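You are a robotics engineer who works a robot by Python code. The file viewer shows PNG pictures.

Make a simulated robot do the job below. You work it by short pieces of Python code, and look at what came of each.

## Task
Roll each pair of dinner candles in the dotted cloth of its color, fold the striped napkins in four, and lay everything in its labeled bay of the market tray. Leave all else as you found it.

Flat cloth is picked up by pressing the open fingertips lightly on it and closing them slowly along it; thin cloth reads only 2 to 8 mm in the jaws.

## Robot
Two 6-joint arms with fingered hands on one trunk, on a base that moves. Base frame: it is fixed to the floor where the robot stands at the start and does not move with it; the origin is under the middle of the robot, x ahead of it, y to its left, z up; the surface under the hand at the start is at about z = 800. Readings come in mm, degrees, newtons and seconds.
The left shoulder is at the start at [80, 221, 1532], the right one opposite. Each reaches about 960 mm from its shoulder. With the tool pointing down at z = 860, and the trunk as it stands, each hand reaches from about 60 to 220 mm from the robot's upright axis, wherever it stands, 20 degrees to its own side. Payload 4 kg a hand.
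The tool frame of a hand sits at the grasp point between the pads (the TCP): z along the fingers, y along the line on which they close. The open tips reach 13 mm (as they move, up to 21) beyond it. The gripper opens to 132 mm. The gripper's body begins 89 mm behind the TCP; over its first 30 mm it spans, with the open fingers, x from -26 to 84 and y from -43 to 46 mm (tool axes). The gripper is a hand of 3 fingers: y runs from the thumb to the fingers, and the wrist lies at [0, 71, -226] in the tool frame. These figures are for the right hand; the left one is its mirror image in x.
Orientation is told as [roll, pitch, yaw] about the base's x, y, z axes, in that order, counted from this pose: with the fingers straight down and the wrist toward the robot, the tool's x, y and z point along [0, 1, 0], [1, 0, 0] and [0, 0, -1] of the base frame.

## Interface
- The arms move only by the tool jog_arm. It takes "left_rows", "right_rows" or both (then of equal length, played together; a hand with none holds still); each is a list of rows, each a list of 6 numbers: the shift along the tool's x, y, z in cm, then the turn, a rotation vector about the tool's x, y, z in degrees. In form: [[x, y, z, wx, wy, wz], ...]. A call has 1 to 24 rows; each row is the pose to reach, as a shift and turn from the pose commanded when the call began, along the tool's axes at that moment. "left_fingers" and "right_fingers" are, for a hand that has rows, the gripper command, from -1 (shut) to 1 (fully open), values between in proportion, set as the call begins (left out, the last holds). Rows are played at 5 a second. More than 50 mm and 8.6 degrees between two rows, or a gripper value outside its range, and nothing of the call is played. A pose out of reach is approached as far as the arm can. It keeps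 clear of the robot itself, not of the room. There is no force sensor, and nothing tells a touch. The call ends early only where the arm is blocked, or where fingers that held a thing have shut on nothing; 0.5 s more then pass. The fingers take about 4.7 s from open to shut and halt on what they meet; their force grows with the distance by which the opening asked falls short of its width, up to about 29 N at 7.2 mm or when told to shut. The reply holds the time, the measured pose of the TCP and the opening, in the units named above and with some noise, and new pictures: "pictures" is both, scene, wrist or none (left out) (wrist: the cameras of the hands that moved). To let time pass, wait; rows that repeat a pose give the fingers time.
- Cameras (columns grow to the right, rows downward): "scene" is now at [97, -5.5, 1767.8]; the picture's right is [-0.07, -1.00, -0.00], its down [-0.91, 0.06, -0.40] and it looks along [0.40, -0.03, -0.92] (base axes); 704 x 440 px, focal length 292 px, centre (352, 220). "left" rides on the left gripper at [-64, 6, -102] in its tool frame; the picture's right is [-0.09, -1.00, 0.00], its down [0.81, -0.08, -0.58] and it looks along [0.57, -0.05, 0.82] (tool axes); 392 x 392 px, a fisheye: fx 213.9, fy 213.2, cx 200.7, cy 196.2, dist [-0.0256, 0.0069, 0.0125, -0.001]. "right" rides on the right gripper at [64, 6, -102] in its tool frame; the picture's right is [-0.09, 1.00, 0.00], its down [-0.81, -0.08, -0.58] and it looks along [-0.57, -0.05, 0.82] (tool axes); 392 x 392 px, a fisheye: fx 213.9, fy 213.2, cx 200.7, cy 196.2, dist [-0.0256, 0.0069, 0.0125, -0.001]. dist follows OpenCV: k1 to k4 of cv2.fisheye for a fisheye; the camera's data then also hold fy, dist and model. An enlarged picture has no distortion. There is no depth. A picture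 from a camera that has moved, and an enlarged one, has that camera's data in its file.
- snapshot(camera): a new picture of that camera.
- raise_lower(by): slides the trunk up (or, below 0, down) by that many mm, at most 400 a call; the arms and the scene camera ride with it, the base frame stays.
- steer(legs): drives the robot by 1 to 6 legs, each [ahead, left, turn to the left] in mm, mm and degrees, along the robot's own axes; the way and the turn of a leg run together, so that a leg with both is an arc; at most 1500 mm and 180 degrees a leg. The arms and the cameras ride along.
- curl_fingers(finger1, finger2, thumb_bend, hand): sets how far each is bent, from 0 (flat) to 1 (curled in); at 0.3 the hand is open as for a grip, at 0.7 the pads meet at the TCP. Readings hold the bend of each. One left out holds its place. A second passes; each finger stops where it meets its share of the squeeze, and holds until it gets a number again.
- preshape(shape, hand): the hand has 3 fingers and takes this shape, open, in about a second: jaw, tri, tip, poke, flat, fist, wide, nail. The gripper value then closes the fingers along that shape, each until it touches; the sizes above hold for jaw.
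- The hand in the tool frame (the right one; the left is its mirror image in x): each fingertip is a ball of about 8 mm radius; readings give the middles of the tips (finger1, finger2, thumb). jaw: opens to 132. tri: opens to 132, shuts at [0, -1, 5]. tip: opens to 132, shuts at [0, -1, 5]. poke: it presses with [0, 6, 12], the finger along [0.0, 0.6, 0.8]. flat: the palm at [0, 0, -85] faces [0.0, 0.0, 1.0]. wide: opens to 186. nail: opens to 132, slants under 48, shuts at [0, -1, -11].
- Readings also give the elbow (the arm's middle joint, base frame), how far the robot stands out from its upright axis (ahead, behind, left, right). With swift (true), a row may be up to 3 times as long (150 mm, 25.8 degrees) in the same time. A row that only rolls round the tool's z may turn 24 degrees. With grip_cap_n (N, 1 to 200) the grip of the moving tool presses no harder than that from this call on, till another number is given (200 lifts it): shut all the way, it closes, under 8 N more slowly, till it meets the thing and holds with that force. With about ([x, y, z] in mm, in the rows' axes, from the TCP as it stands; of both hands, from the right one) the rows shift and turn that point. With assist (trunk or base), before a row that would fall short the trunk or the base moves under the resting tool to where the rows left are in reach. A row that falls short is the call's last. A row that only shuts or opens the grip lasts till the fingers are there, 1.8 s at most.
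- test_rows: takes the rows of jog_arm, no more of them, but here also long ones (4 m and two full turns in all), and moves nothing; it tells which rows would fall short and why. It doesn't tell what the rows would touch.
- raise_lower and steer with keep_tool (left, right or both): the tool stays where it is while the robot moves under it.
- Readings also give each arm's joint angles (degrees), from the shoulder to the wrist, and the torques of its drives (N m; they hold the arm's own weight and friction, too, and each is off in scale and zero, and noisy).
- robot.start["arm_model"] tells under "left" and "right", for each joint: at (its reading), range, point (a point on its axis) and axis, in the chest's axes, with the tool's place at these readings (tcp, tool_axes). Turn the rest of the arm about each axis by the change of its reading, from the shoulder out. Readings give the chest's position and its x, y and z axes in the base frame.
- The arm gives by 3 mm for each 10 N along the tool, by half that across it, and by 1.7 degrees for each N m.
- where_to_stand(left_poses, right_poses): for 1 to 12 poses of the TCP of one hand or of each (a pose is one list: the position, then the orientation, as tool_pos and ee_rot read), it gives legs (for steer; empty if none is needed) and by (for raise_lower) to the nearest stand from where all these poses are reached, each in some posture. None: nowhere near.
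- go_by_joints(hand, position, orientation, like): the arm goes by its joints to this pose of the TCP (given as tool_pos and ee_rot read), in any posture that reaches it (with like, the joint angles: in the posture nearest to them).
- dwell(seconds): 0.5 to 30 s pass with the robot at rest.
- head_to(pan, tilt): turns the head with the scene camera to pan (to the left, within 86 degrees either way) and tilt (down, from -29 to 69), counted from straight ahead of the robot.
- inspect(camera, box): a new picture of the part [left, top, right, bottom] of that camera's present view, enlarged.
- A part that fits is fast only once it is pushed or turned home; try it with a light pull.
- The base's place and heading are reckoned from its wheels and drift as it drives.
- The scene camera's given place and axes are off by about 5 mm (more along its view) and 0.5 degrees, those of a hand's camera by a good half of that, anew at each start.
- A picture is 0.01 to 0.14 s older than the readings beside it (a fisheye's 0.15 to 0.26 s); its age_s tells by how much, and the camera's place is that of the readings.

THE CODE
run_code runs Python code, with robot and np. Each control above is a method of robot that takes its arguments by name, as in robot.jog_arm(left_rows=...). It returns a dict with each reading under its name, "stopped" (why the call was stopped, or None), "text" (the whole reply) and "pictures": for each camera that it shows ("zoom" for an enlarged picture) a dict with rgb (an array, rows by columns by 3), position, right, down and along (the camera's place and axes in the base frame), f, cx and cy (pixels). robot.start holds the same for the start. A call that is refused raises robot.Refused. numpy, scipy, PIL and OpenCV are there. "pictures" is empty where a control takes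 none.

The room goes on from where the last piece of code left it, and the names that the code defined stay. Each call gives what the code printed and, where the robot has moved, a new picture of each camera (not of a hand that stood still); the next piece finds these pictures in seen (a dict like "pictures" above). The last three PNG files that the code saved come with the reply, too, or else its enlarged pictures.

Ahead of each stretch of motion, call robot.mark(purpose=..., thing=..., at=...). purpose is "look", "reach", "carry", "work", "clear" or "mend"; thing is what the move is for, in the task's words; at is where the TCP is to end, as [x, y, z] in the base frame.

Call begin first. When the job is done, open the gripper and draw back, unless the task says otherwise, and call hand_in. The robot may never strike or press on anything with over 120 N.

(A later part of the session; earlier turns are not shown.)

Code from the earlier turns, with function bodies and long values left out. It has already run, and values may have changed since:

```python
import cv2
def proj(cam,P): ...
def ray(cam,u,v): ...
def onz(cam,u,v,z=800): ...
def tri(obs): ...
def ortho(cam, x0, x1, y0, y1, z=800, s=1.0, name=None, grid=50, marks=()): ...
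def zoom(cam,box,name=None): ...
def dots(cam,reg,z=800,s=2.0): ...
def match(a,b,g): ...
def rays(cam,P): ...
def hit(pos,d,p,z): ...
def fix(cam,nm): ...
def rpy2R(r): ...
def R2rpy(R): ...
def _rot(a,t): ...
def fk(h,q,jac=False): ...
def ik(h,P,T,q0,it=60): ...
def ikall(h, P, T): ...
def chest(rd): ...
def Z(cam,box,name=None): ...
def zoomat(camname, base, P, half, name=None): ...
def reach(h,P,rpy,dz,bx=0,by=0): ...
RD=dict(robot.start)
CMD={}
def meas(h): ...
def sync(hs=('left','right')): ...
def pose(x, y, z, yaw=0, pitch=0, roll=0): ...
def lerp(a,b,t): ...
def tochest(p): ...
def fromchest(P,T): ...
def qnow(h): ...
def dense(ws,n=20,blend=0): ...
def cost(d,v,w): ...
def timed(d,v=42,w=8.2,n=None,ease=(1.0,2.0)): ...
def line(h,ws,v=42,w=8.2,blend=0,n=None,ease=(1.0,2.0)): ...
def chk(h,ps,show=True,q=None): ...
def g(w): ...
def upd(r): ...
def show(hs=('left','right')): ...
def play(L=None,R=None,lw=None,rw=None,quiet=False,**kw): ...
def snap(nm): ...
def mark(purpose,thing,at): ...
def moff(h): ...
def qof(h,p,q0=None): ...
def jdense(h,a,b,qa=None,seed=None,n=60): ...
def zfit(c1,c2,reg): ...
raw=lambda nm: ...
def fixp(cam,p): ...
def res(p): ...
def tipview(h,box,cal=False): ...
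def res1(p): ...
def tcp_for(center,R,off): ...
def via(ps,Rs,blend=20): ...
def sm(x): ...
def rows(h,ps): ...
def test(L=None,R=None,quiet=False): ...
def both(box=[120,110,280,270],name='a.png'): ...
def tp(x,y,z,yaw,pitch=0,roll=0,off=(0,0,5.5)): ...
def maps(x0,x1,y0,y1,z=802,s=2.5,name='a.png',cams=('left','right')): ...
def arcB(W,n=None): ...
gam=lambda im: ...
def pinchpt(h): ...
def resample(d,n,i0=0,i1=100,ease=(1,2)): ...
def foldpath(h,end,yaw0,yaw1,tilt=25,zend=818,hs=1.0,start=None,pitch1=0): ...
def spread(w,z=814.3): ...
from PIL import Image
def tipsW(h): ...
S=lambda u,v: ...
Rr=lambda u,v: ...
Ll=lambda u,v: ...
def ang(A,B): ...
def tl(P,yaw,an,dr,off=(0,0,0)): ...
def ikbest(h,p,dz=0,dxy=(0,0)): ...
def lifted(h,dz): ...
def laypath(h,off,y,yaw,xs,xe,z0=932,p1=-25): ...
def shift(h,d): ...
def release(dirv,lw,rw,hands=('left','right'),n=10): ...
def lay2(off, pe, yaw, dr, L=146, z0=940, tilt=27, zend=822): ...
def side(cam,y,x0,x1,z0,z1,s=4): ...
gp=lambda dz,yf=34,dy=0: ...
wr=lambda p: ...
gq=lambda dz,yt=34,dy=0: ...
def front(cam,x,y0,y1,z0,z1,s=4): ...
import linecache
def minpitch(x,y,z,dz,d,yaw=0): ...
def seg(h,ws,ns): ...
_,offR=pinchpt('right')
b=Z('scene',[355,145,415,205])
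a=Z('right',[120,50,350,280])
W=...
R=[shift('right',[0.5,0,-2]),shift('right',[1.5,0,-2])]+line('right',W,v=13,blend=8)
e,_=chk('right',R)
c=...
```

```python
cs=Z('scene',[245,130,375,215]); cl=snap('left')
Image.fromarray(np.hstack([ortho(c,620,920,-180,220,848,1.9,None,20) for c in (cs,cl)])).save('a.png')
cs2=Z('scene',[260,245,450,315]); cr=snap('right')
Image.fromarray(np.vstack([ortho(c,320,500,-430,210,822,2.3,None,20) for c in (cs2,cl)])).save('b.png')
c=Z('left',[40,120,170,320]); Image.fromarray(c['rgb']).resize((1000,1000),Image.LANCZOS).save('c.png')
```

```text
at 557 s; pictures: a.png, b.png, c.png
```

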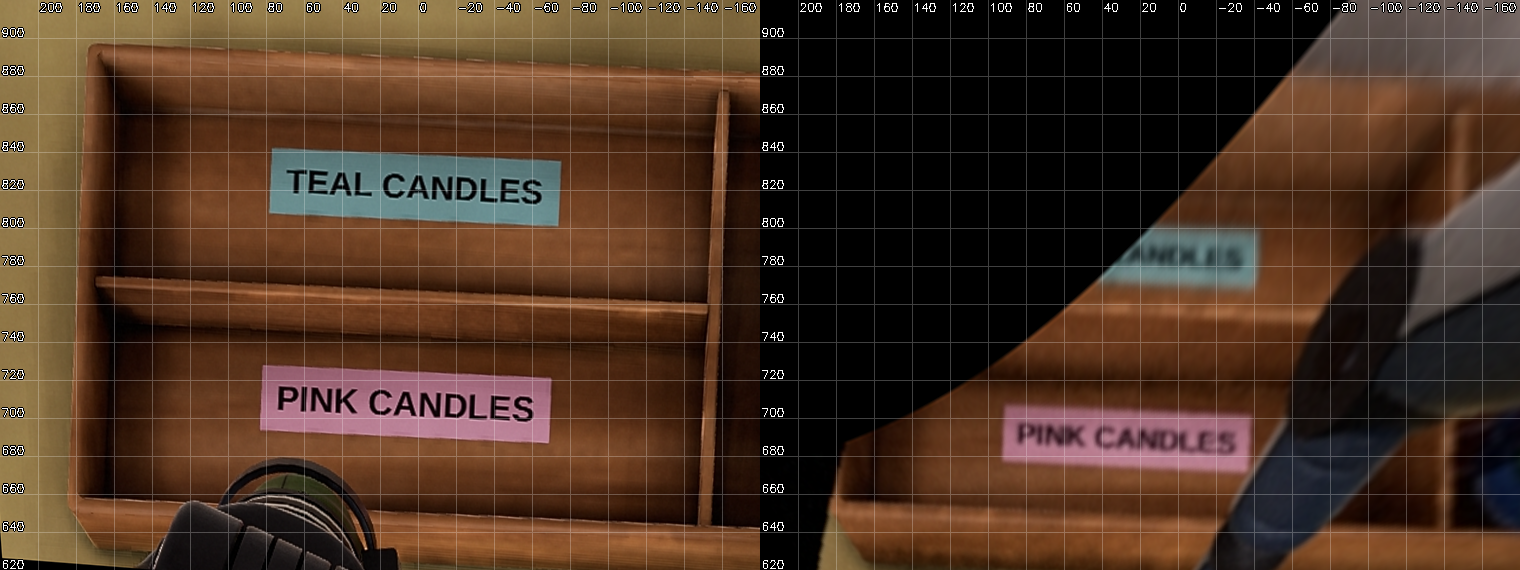

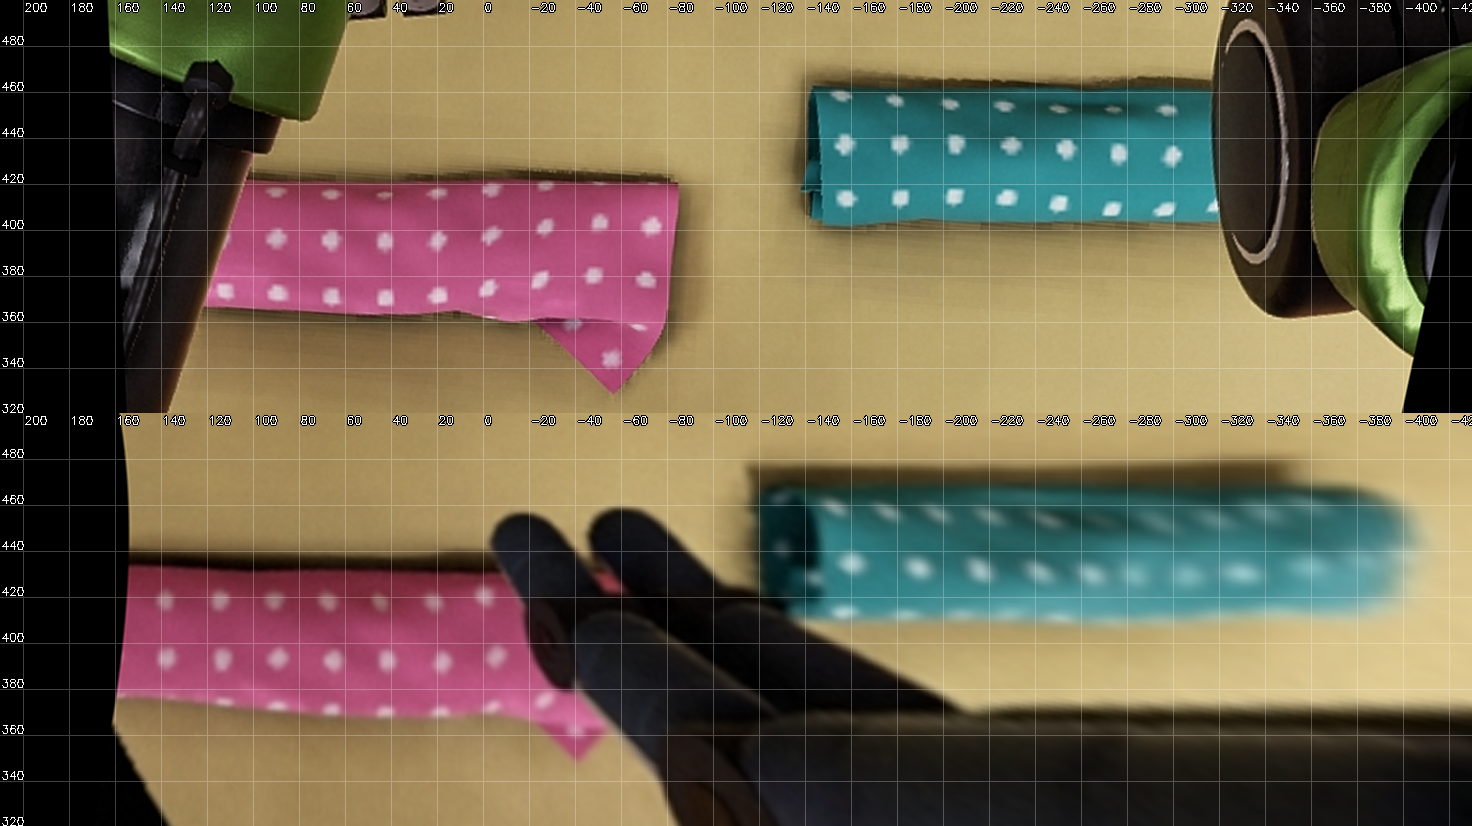

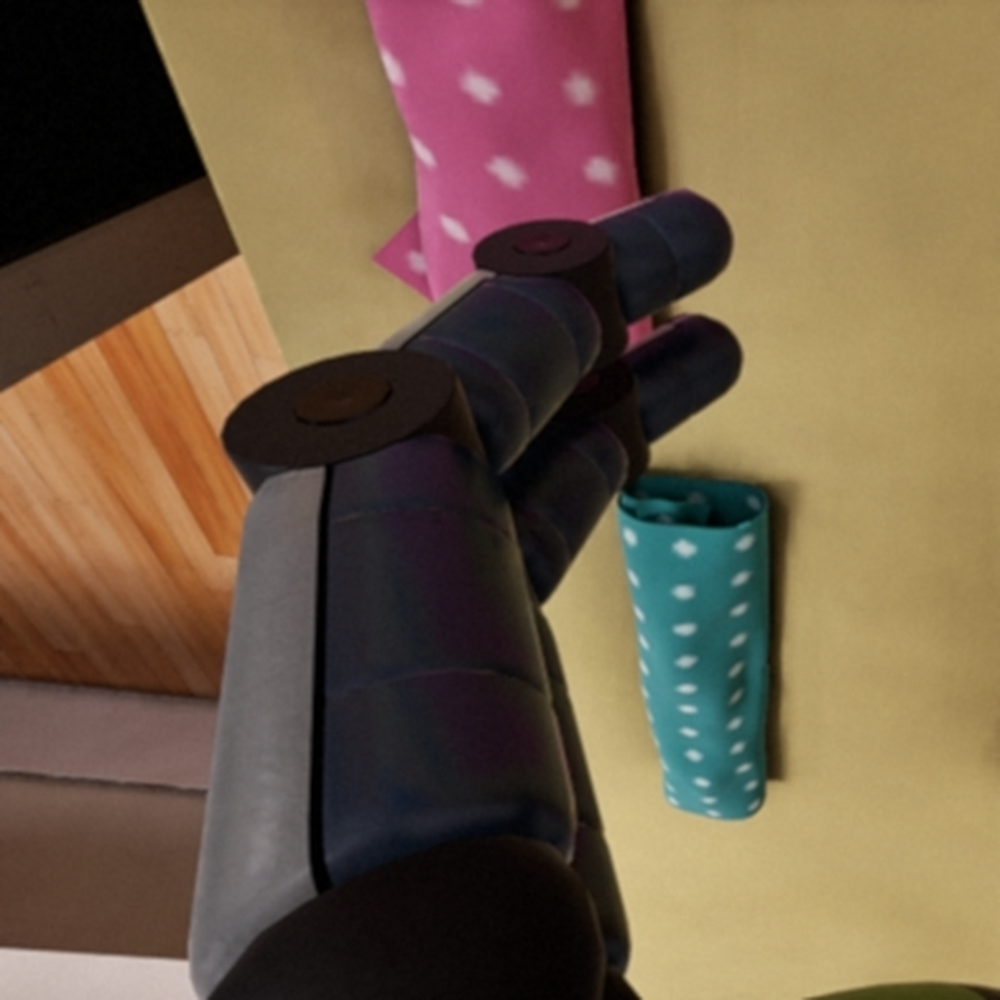

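```python
def toolside(h,xp,s=5,y0=-90,y1=90,z0=-80,z1=25,cam=None):
    cam=cam or snap(h); P,R_=meas(h)
    H=int((z1-z0)*s); W=int((y1-y0)*s)
    Y=y0+np.arange(W)/s; Zz=z0+np.arange(H)/s
    T=np.stack(np.broadcast_arrays(np.full((H,W),float(xp)),Y[None,:],Zz[:,None]),-1)
    uv=proj(cam,P+T@R_.T).astype(np.float32)
    im=cv2.remap(np.ascontiguousarray(cam['rgb']),uv[...,0],uv[...,1],cv2.INTER_CUBIC)
    im=np.clip(255*(im/255.)**.6,0,255).astype(np.uint8)
    for z in range(z0,z1,10):
        r=int((z-z0)*s); cv2.line(im,(0,r),(W,r),(255,255,255),1); cv2.putText(im,str(z),(2,r-2),0,.4,(255,255,0),1)
    for y in range(y0,y1,10):
        c=int((y-y0)*s); cv2.line(im,(c,0),(c,H),(255,255,255),1); cv2.putText(im,str(y),(c+1,12),0,.35,(255,255,0),1)
    return im
A=np.hstack([toolside('left',0,4,y1=0)[:, :],toolside('left',-12,4,y0=0)]); B=np.hstack([toolside('right',0,4,y1=0),toolside('right',12,4,y0=0)])
Image.fromarray(np.hstack([A,B])).save('a.png'); print(RD['left_fingertips'],RD['right_fingertips'])
# heights of rim and long divider
cs=Z('scene',[245,130,375,215]); cl=Z('left',[270,20,392,260])
for z in (838,843,848):
    pass
Image.fromarray(np.hstack([ortho(c,630,900,-100,120,z,1.7,None,10) for c,z in ((cs,840),(cl,840),(cs,848),(cl,848))])).save('b.png')
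```

```text
[[-11.9, 45.2, 4.5], [11.6, 44.9, 5.2], [0.8, -46.5, 4.6]] [[12.6, 30.0, 5.1], [-12.4, 28.9, 4.2], [-0.1, -31.0, 3.4]]
at 557 s; pictures: a.png, b.png
```

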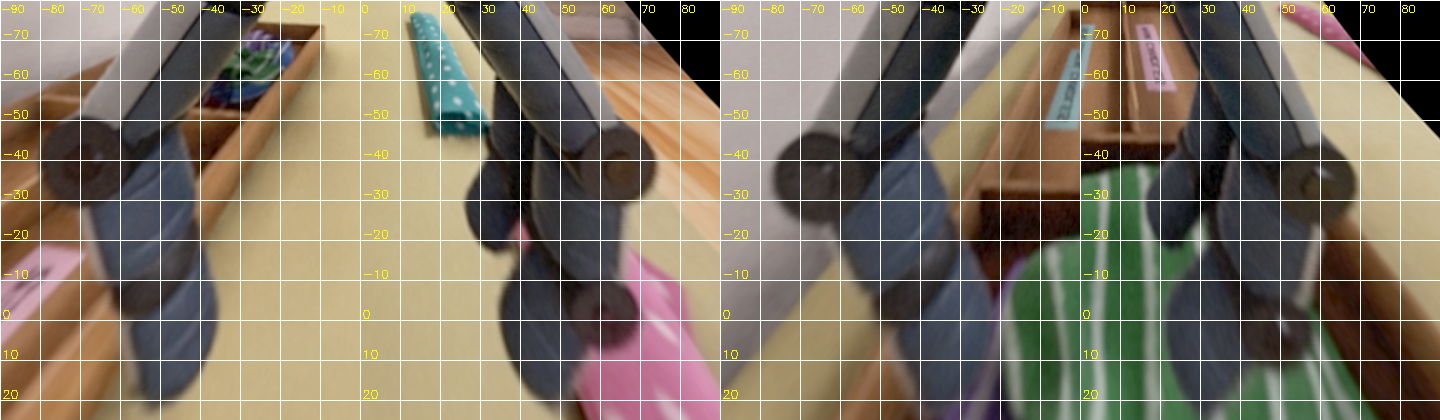

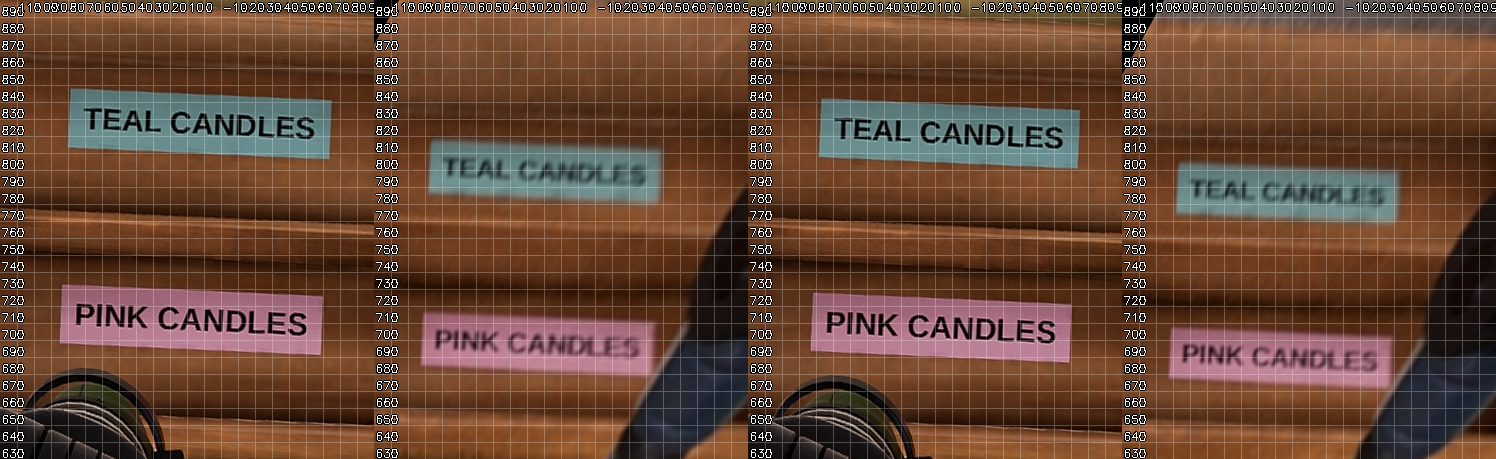

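```python
mark('reach','teal candle roll',(436,-273,817))
R=line('right',[pose(735,-400,985,160,-3),pose(640,-680,1000,125,-5)],v=44,blend=50)
L=[CMD['left']]*3+line('left',[pose(470,-170,905,-180),pose(436,-273,868,-180)],v=36,blend=40)
e=[chk('left',L)[0],chk('right',R)[0]]
if max(e)<2 and test(L,R,quiet=True):
    play(L,R,lw=74)
    print(RD['left_elbow'],RD['right_elbow'])
    cl=snap('left'); cs=Z('scene',[345,235,465,300])
    Image.fromarray(np.vstack([ortho(c,370,500,-430,-110,818,3.5,None,10,marks=[meas('left')[0]]) for c in (cl,cs)])).save('a.png')
```

```text
left 14 rows; ik err 0.1 qmin [ -68.  -17.   88.  -37.  -80. -152.] qmax [ -23.    7.  122.  -18.  -69. -110.] zmin 868
right 12 rows; ik err 0.1 qmin [  -4.   13.   84.   -9.  -71. -167.] qmax [  39.   18.  101.   -8.  -61. -163.] zmin 938
left [434.9, -273.0, 867.8] [-0.1, -0.1, -179.8] w 73.5 err [-1.1  0.  -0.2] tips [[-11.9, 45.2, 4.5], [11.6, 44.9, 5.2], [0.8, -46.5, 4.6]] q [ -68.    7.   88.  -37.  -80. -110.] tq [1.01, 10.99, 2.24, 6.65, -0.46, 0.26, -0.15]
right [639.7, -680.8, 999.2] [-4.2, 2.6, 124.8] w 43.6 err [-0.3 -0.8 -0.8] tips [[12.6, 30.0, 5.1], [-12.4, 28.9, 4.2], [-0.1, -31.0, 3.4]] q [  39.   18.   94.   -8.  -70. -163.] tq [0.7, 16.06, -0.15, 5.65, -0.21, 0.6, 0.09]
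t 561.2 chest [125.2, -98.0, 1470.8] stopped None
[234.1, 47.0, 1104.0] [321.0, -413.0, 1127.0]
at 561 s; pictures: scene, right, left, a.png
```

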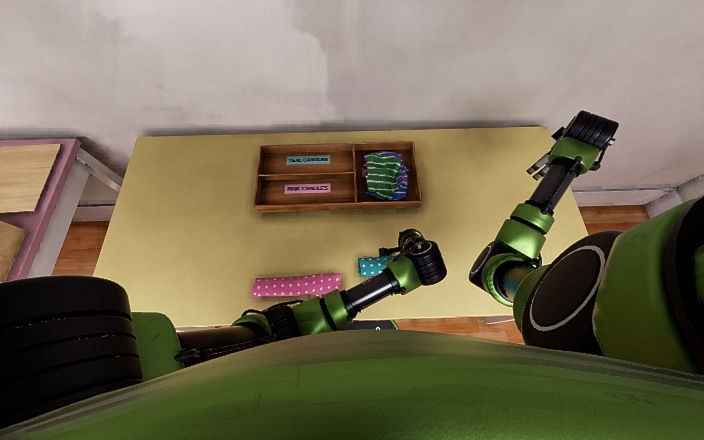

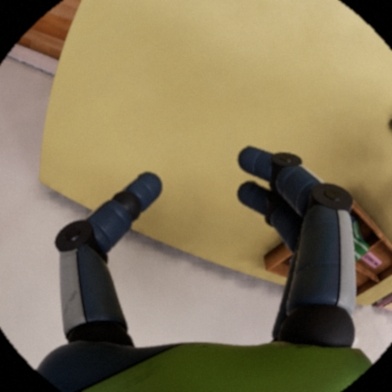

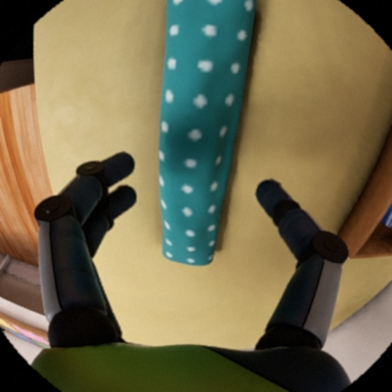

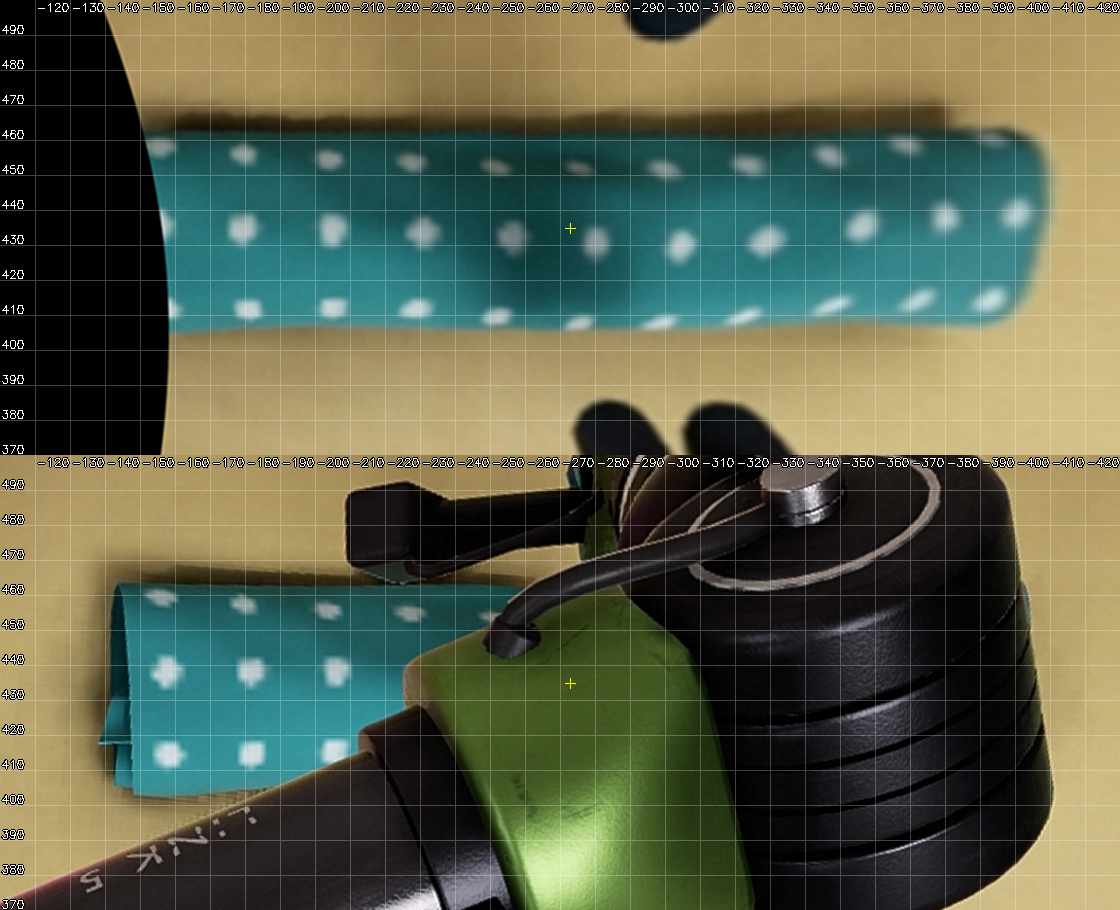

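```python
G=pose(434.5,-272.5,817.5,-180)
L=line('left',[G],v=22)
if test(L=L,quiet=True):
    play(L,quiet=True)
    play(L=[G]*2,lw=32,grip_cap_n=10)
    print(RD['left_bend'])
    Image.fromarray(np.hstack([toolside('left',0,5,y1=0),toolside('left',-12,5,y0=0)])).save('a.png')
    c=Z('left',[80,60,320,300]); Image.fromarray(c['rgb']).resize((900,900),Image.LANCZOS).save('c.png')
```

```text
left [433.7, -272.4, 817.8] [-0.2, 0.0, -179.7] w 42.2 err [-0.8  0.1  0.3] tips [[-12.6, 29.9, 6.2], [11.7, 30.2, 5.3], [0.2, -30.8, 3.4]] q [ -68.    8.   78.  -39.  -73. -104.] tq [-0.03, 11.41, 1.68, 6.23, -0.32, 0.28, 0.03]
t 563.7 chest [125.2, -98.0, 1470.9] stopped None
[0.57, 0.57, 0.57]
at 564 s; pictures: scene, left, a.png, c.png
```

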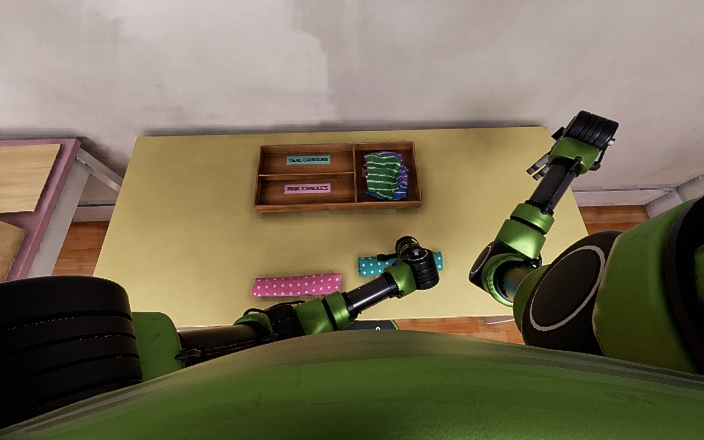

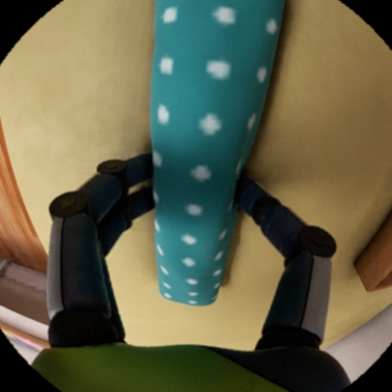

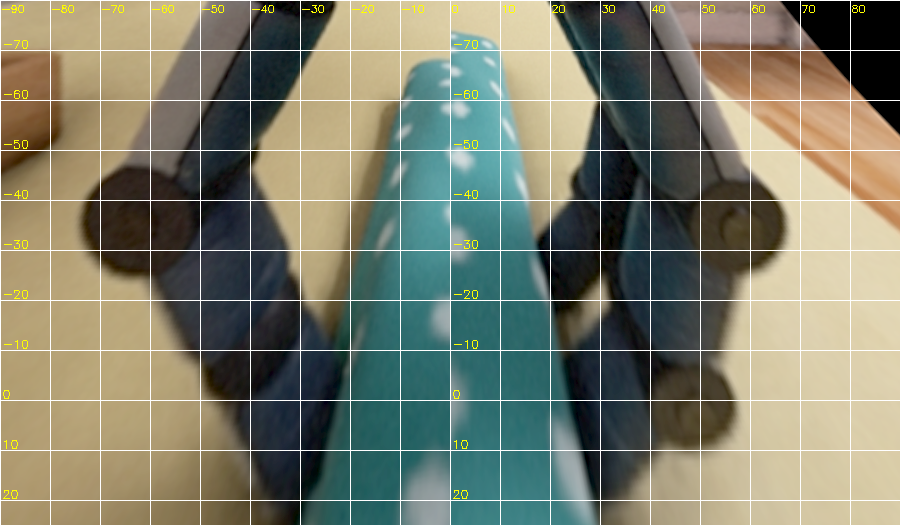

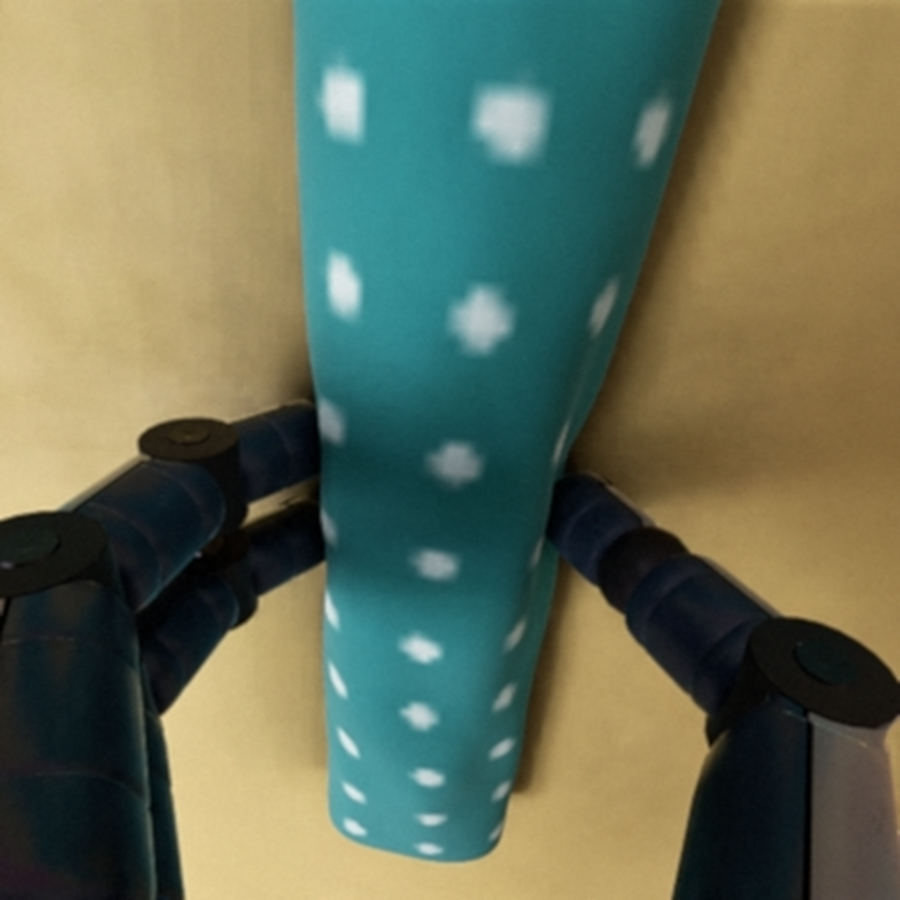

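```python
Ro=np.array([0,-0.4,4.8])
mark('carry','teal candle roll into the TEAL CANDLES bay',(826,5,826))
L=line('left',[tp(435,-272,850,-180,0,0,Ro)],v=12)
play(L)
assert RD['left_gripper_width']>36
L=line('left',[tp(455,-255,905,-180,0,0,Ro),tp(600,-110,935,-181,-5,0,Ro),tp(790,0,925,-182.7,-18,0,Ro),tp(842,4,895,-182.7,-25,0,Ro)],v=36,blend=40)
e,_=chk('left',L)
if e<2 and test(L=L,quiet=True):
    play(L)
    cl=snap('left'); cs=Z('scene',[245,115,375,215])
    Image.fromarray(np.hstack([ortho(c,720,940,-180,200,z,2.0,None,10,marks=[meas('left')[0]]) for c,z in ((cl,848),(cl,838))])).save('a.png')
    Image.fromarray(cs['rgb']).resize((1408,880),Image.LANCZOS).save('b.png')
    cr=snap('right'); print(proj(cr,[842,-120,880]))
```

```text
STOPPED clock: 565.0
left_tool_pos: [433.6, -271.7, 854.9]
left_ee_rot: [-0.1, 0.0, -179.8]
left_gripper_width: 31.9
left_shape: jaw
left_bend: [0.61, 0.61, 0.6]
left_fingertips: [[-12.1, 23.3, 5.0], [12.0, 22.6, 4.9], [-0.2, -24.1, 3.9]]
left_joint angles: [-68.2, 7.0, 0.0, 85.7, -37.7, -78.4, -108.6]
left_joint torques: [0.05, 10.58, 1.93, 6.51, -0.37, 0.2, -0.03]
left_elbow: [234.0, 48.0, 1103.0]
right_tool_pos: [639.7, -680.8, 999.1]
right_ee_rot: [-4.2, 2.6, 124.8]
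right_gripper_width: 43.6
right_shape: jaw
right_bend: [0.57, 0.57, 0.57]
right_fingertips: [[12.6, 30.0, 5.1], [-12.4, 28.9, 4.2], [-0.1, -31.0, 3.4]]
right_joint angles: [39.2, 18.2, 0.0, 94.3, -8.2, -70.3, -162.7]
right_joint torques: [0.89, 16.21, -0.33, 5.52, -0.23, 0.65, 0.07]
right_elbow: [321.0, -413.0, 1127.0]
left joints allow a turn about the tool's z of: [50.0, -60.0]
trunk travel left (down, up): [-723.0, 117.0]
robot x, y, heading: [123.5, -95.4, 0.1]
stands out: [560.0, 290.0, 310.0, 650.0]
chest position: [125.2, -98.1, 1470.8]
chest axes: [[1.0, 0.0002, -0.0017], [-0.0002, 1.0, 0.0016], [0.0017, -0.0016, 1.0]]
head pan, tilt: [-3.9, 66.3]
stopped in row 5 (left hand): the held thing left the tool; the commanded pose is now the measured one
Traceback (most recent call last):
  File "code222", line 4, in <module>
    play(L)
    ~~~~^^^
  File "code10", line 78, in play
    print('STOPPED',r['text']); sync(list(D)); raise RuntimeError('stopped')
                                               ^^^^^^^^^^^^^^^^^^^^^^^^^^^^^
RuntimeError: stopped
at 565 s; pictures: scene, left
```

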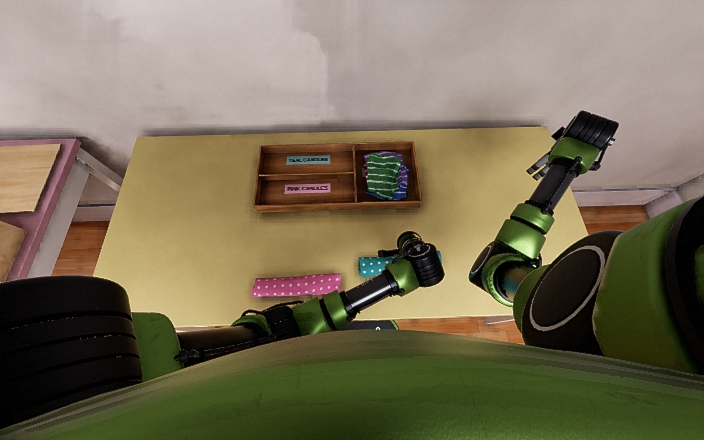

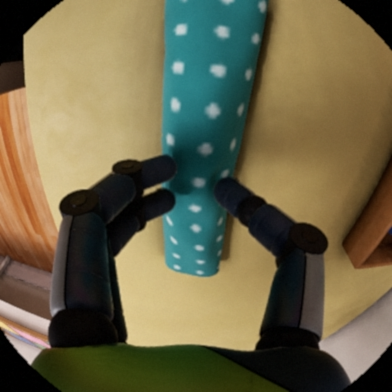

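```python
cl=snap('left'); cs=Z('scene',[345,235,465,300])
Image.fromarray(np.vstack([ortho(c,370,500,-430,-110,818,3.5,None,10,marks=[meas('left')[0]]) for c in (cl,cs)])).save('a.png')
cr=snap('right'); print(proj(cr,[434,-402,815]))
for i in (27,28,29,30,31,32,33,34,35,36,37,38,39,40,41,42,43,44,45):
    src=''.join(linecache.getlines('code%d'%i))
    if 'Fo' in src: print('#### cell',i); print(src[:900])
```

```text
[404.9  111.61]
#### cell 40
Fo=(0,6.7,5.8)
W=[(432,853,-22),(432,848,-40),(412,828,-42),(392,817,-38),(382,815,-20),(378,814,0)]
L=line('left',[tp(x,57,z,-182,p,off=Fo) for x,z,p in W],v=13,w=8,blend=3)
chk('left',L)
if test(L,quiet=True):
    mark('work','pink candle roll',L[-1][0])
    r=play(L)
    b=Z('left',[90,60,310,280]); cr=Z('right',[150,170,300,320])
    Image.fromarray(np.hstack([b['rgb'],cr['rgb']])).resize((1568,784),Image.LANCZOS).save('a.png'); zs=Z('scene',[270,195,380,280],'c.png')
at 565 s; pictures: a.png
```

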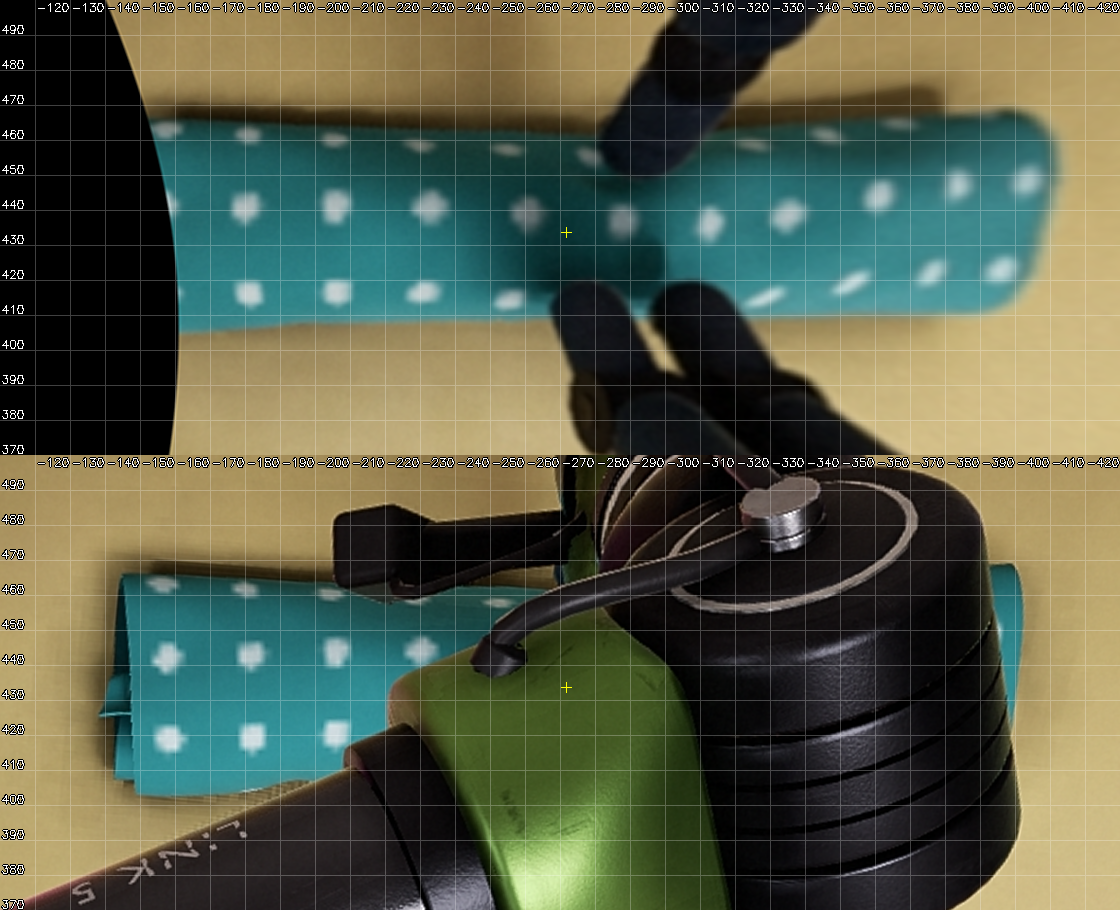

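```python
mark('mend','teal candle roll',(427,-272.5,817))
G=pose(427,-272.5,817,-180)
L=[CMD['left']]*2+line('left',[pose(428,-272.5,848,-180)],n=5)+timed(dense([pose(428,-272.5,848,-180),G]),n=4)
if test(L=L,quiet=True):
    play(L,lw=80)
    play(L=[G]*2,lw=0,grip_cap_n=10)
    print(RD['left_bend'])
    Image.fromarray(np.hstack([toolside('left',0,5,y1=0),toolside('left',-12,5,y0=0)])).save('a.png')
    c=Z('left',[80,60,320,300]); Image.fromarray(c['rgb']).resize((900,900),Image.LANCZOS).save('c.png')
```

```text
left [426.9, -272.6, 817.4] [-0.2, -0.1, -179.7] w 78.7 err [-0.1 -0.1  0.4] tips [[-11.3, 47.7, 5.0], [12.2, 47.7, 5.4], [0.3, -49.4, 3.9]] q [ -69.    8.   79.  -39.  -74. -104.] tq [1.44, 11.29, 1.14, 5.63, -0.49, 0.34, 0.02]
t 568.3 chest [125.2, -98.1, 1470.8] stopped None
left [426.7, -272.3, 816.9] [-0.2, -0.1, -179.7] w 37.6 err [-0.3  0.2 -0.1] tips [[-12.4, 8.0, 4.5], [11.5, 7.6, 5.6], [0.3, -49.4, 3.9]] q [ -69.    7.   79.  -39.  -74. -104.] tq [1.39, 11.94, 1.44, 7.0, -0.66, 0.31, 0.05]
t 572.9 chest [125.2, -98.1, 1470.8] stopped None
[0.7, 0.7, 0.47]
at 573 s; pictures: scene, left, a.png, c.png
```

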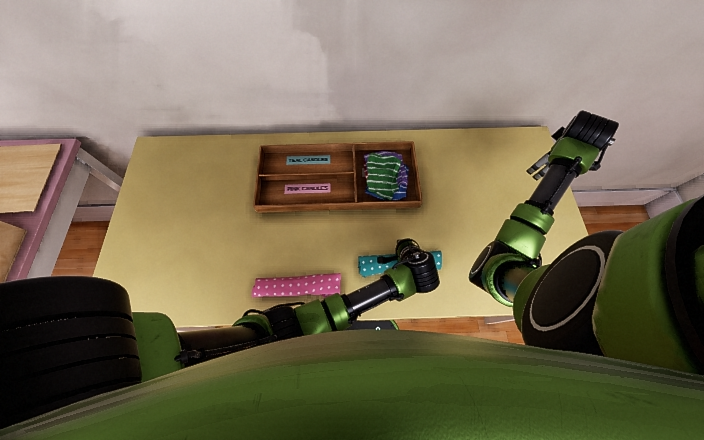

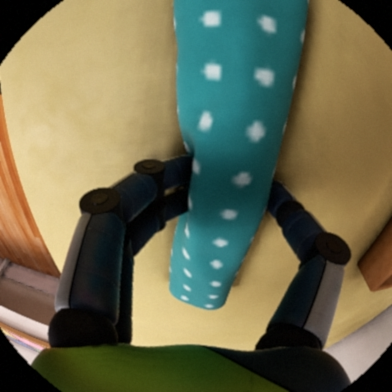

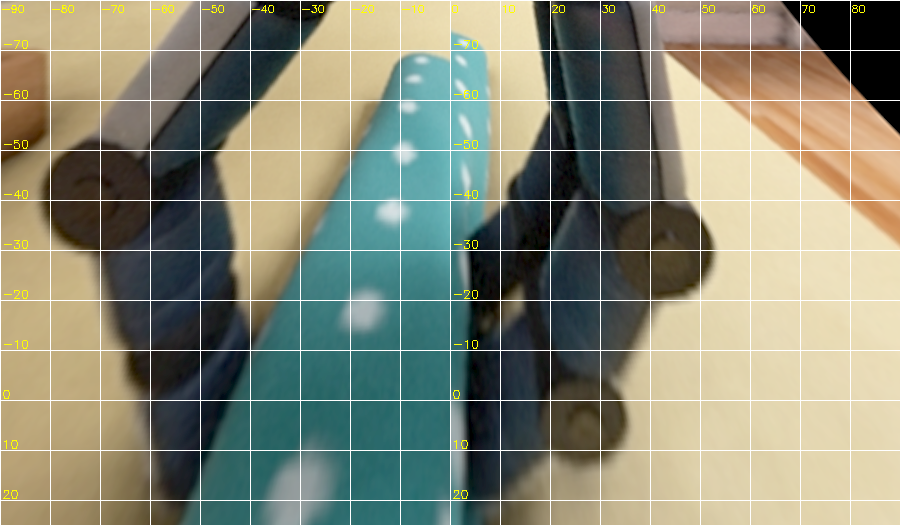

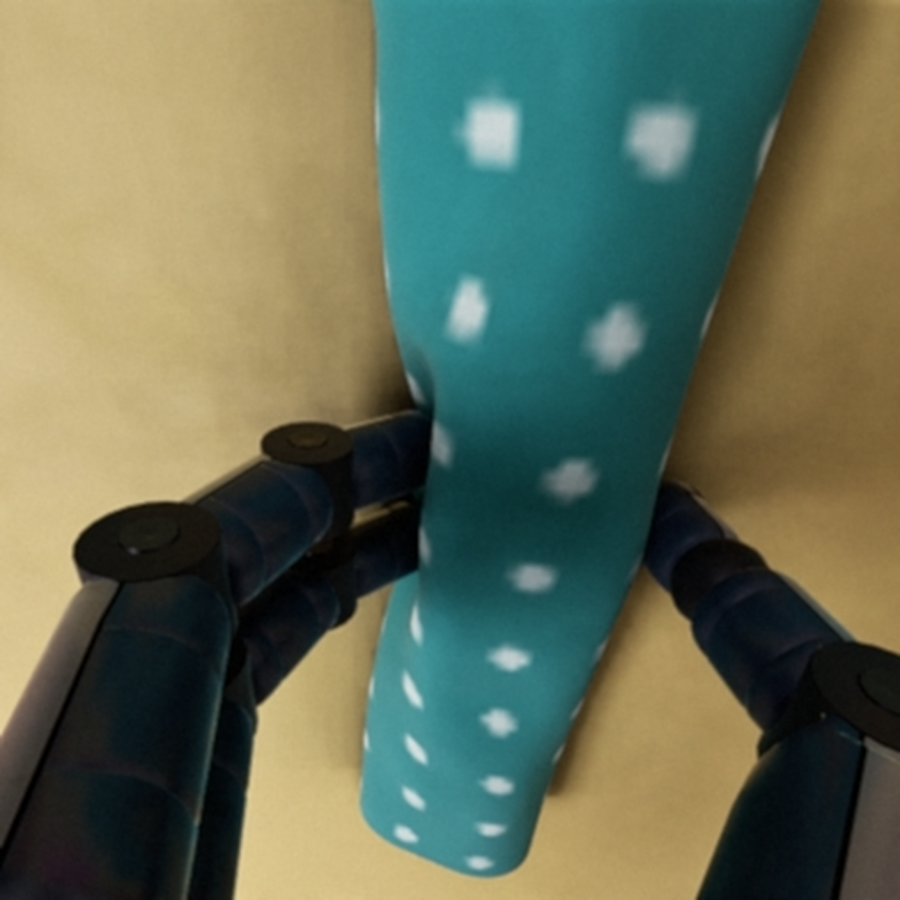

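```python
Ro=np.array([0,-20.8,4.5]); print(CMD['left'][0]+CMD['left'][1]@Ro)
mark('carry','teal candle roll into the TEAL CANDLES bay',(805,5,826))
L=line('left',[tp(448,-272,858,-180,0,0,Ro)],v=10)
play(L)
cs=Z('scene',[345,225,465,300]); Image.fromarray(cs['rgb']).resize((1408,880),Image.LANCZOS).save('b.png')
```

```text
[ 447.8 -272.5  812.5]
left [427.0, -271.9, 862.7] [-0.1, -0.1, -179.8] w 37.4 err [-0.2  0.1  0.2] tips [[-12.4, 8.0, 4.5], [11.5, 7.6, 5.6], [0.3, -49.4, 3.9]] q [ -69.    6.   88.  -38.  -80. -109.] tq [0.54, 11.55, 1.0, 7.7, -0.64, 0.25, -0.16]
t 574.7 chest [125.3, -98.1, 1470.8] stopped None
at 575 s; pictures: scene, left, b.png
```

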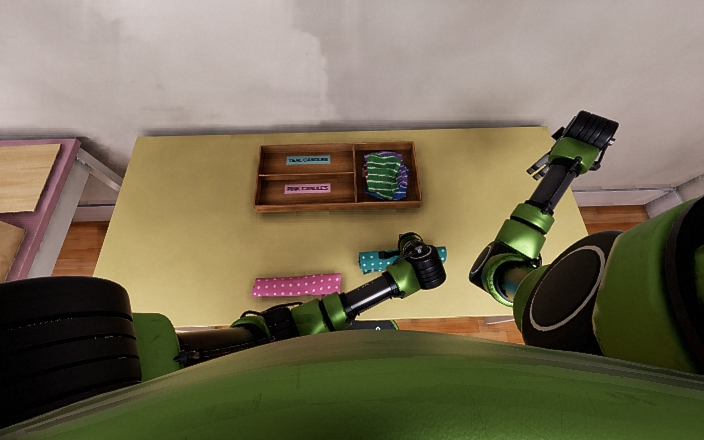

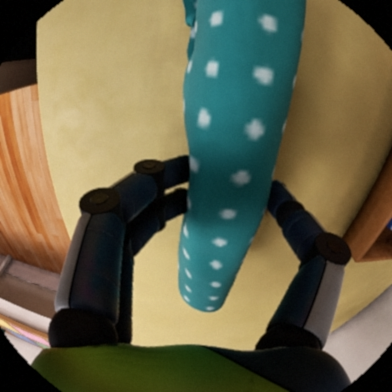

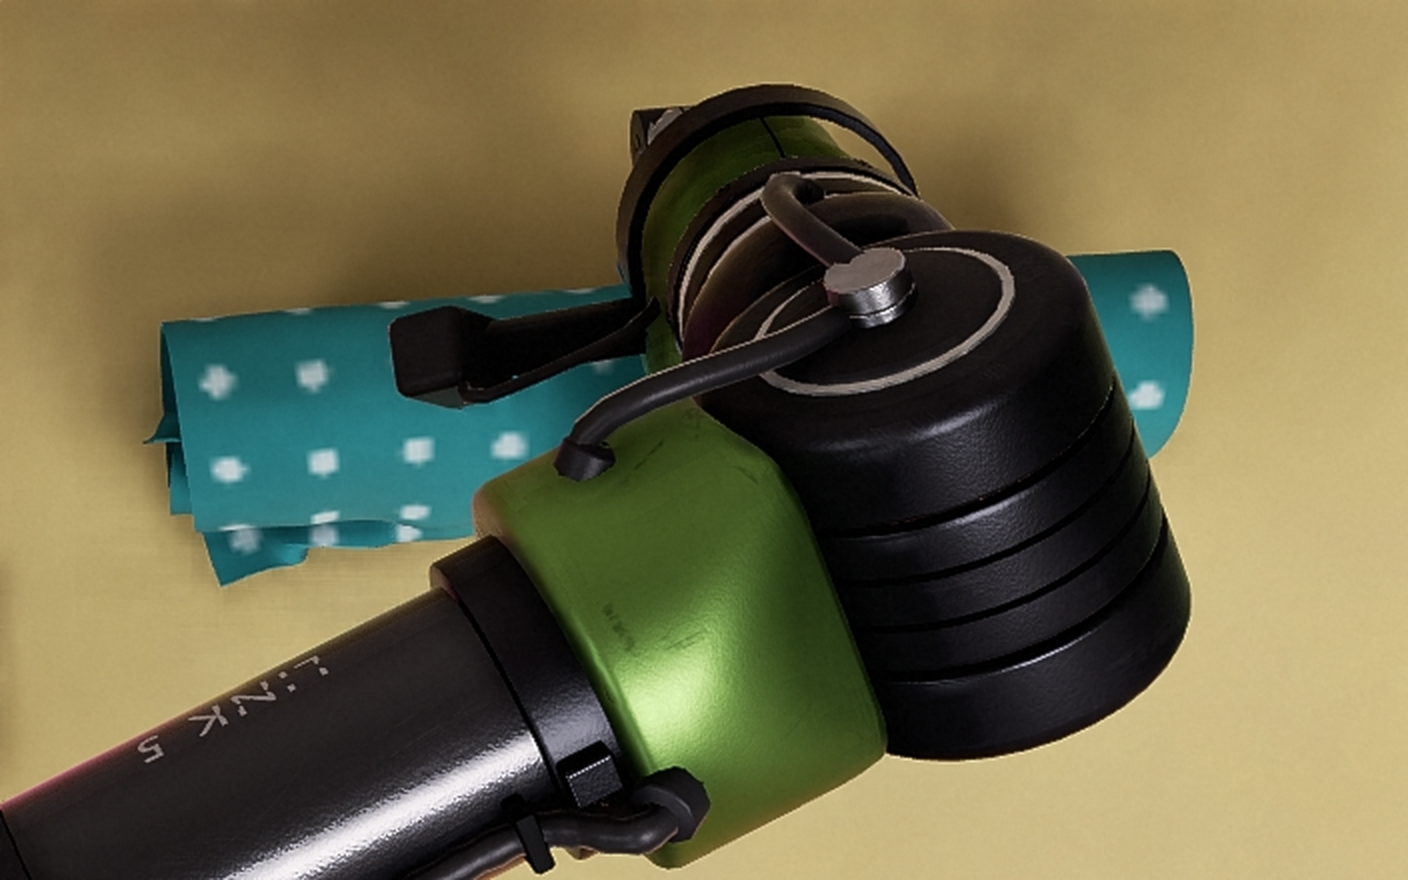

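```python
L=line('left',[tp(480,-250,910,-180,0,0,Ro),tp(620,-110,935,-181,-8,0,Ro),tp(800,0,930,-182.7,-25,0,Ro),tp(852,4,900,-182.7,-35,0,Ro)],v=32,blend=40)
e,_=chk('left',L)
if e<2 and test(L=L,quiet=True):
    play(L)
    cl=snap('left'); cs=Z('scene',[245,115,375,215])
    Image.fromarray(np.vstack([ortho(c,730,920,-180,200,z,2.6,None,10,marks=[meas('left')[0]]) for c,z in ((cl,848),(cl,838))])).save('a.png')
    Image.fromarray(cs['rgb']).resize((1408,880),Image.LANCZOS).save('b.png')
    print(cl['position'])
```

```text
left 18 rows; ik err 0.1 qmin [ -68.   -0.   71.  -54.  -82. -153.] qmax [ -15.   13.  105.  -25.  -15. -112.] zmin 874
left [832.4, 5.1, 891.4] [-1.8, 34.9, 176.6] w 37.1 err [ 0.   0.1 -0.4] tips [[-12.4, 8.0, 4.5], [11.5, 7.6, 5.6], [0.3, -48.4, 4.8]] q [ -15.   13.   71.  -55.  -15. -124.] tq [0.4, 15.28, 1.01, 7.66, -0.23, 0.52, -0.06]
t 579.0 chest [126.4, -97.2, 1470.8] stopped None
[774.63  72.22 972.91]
at 579 s; pictures: scene, left, a.png, b.png
```

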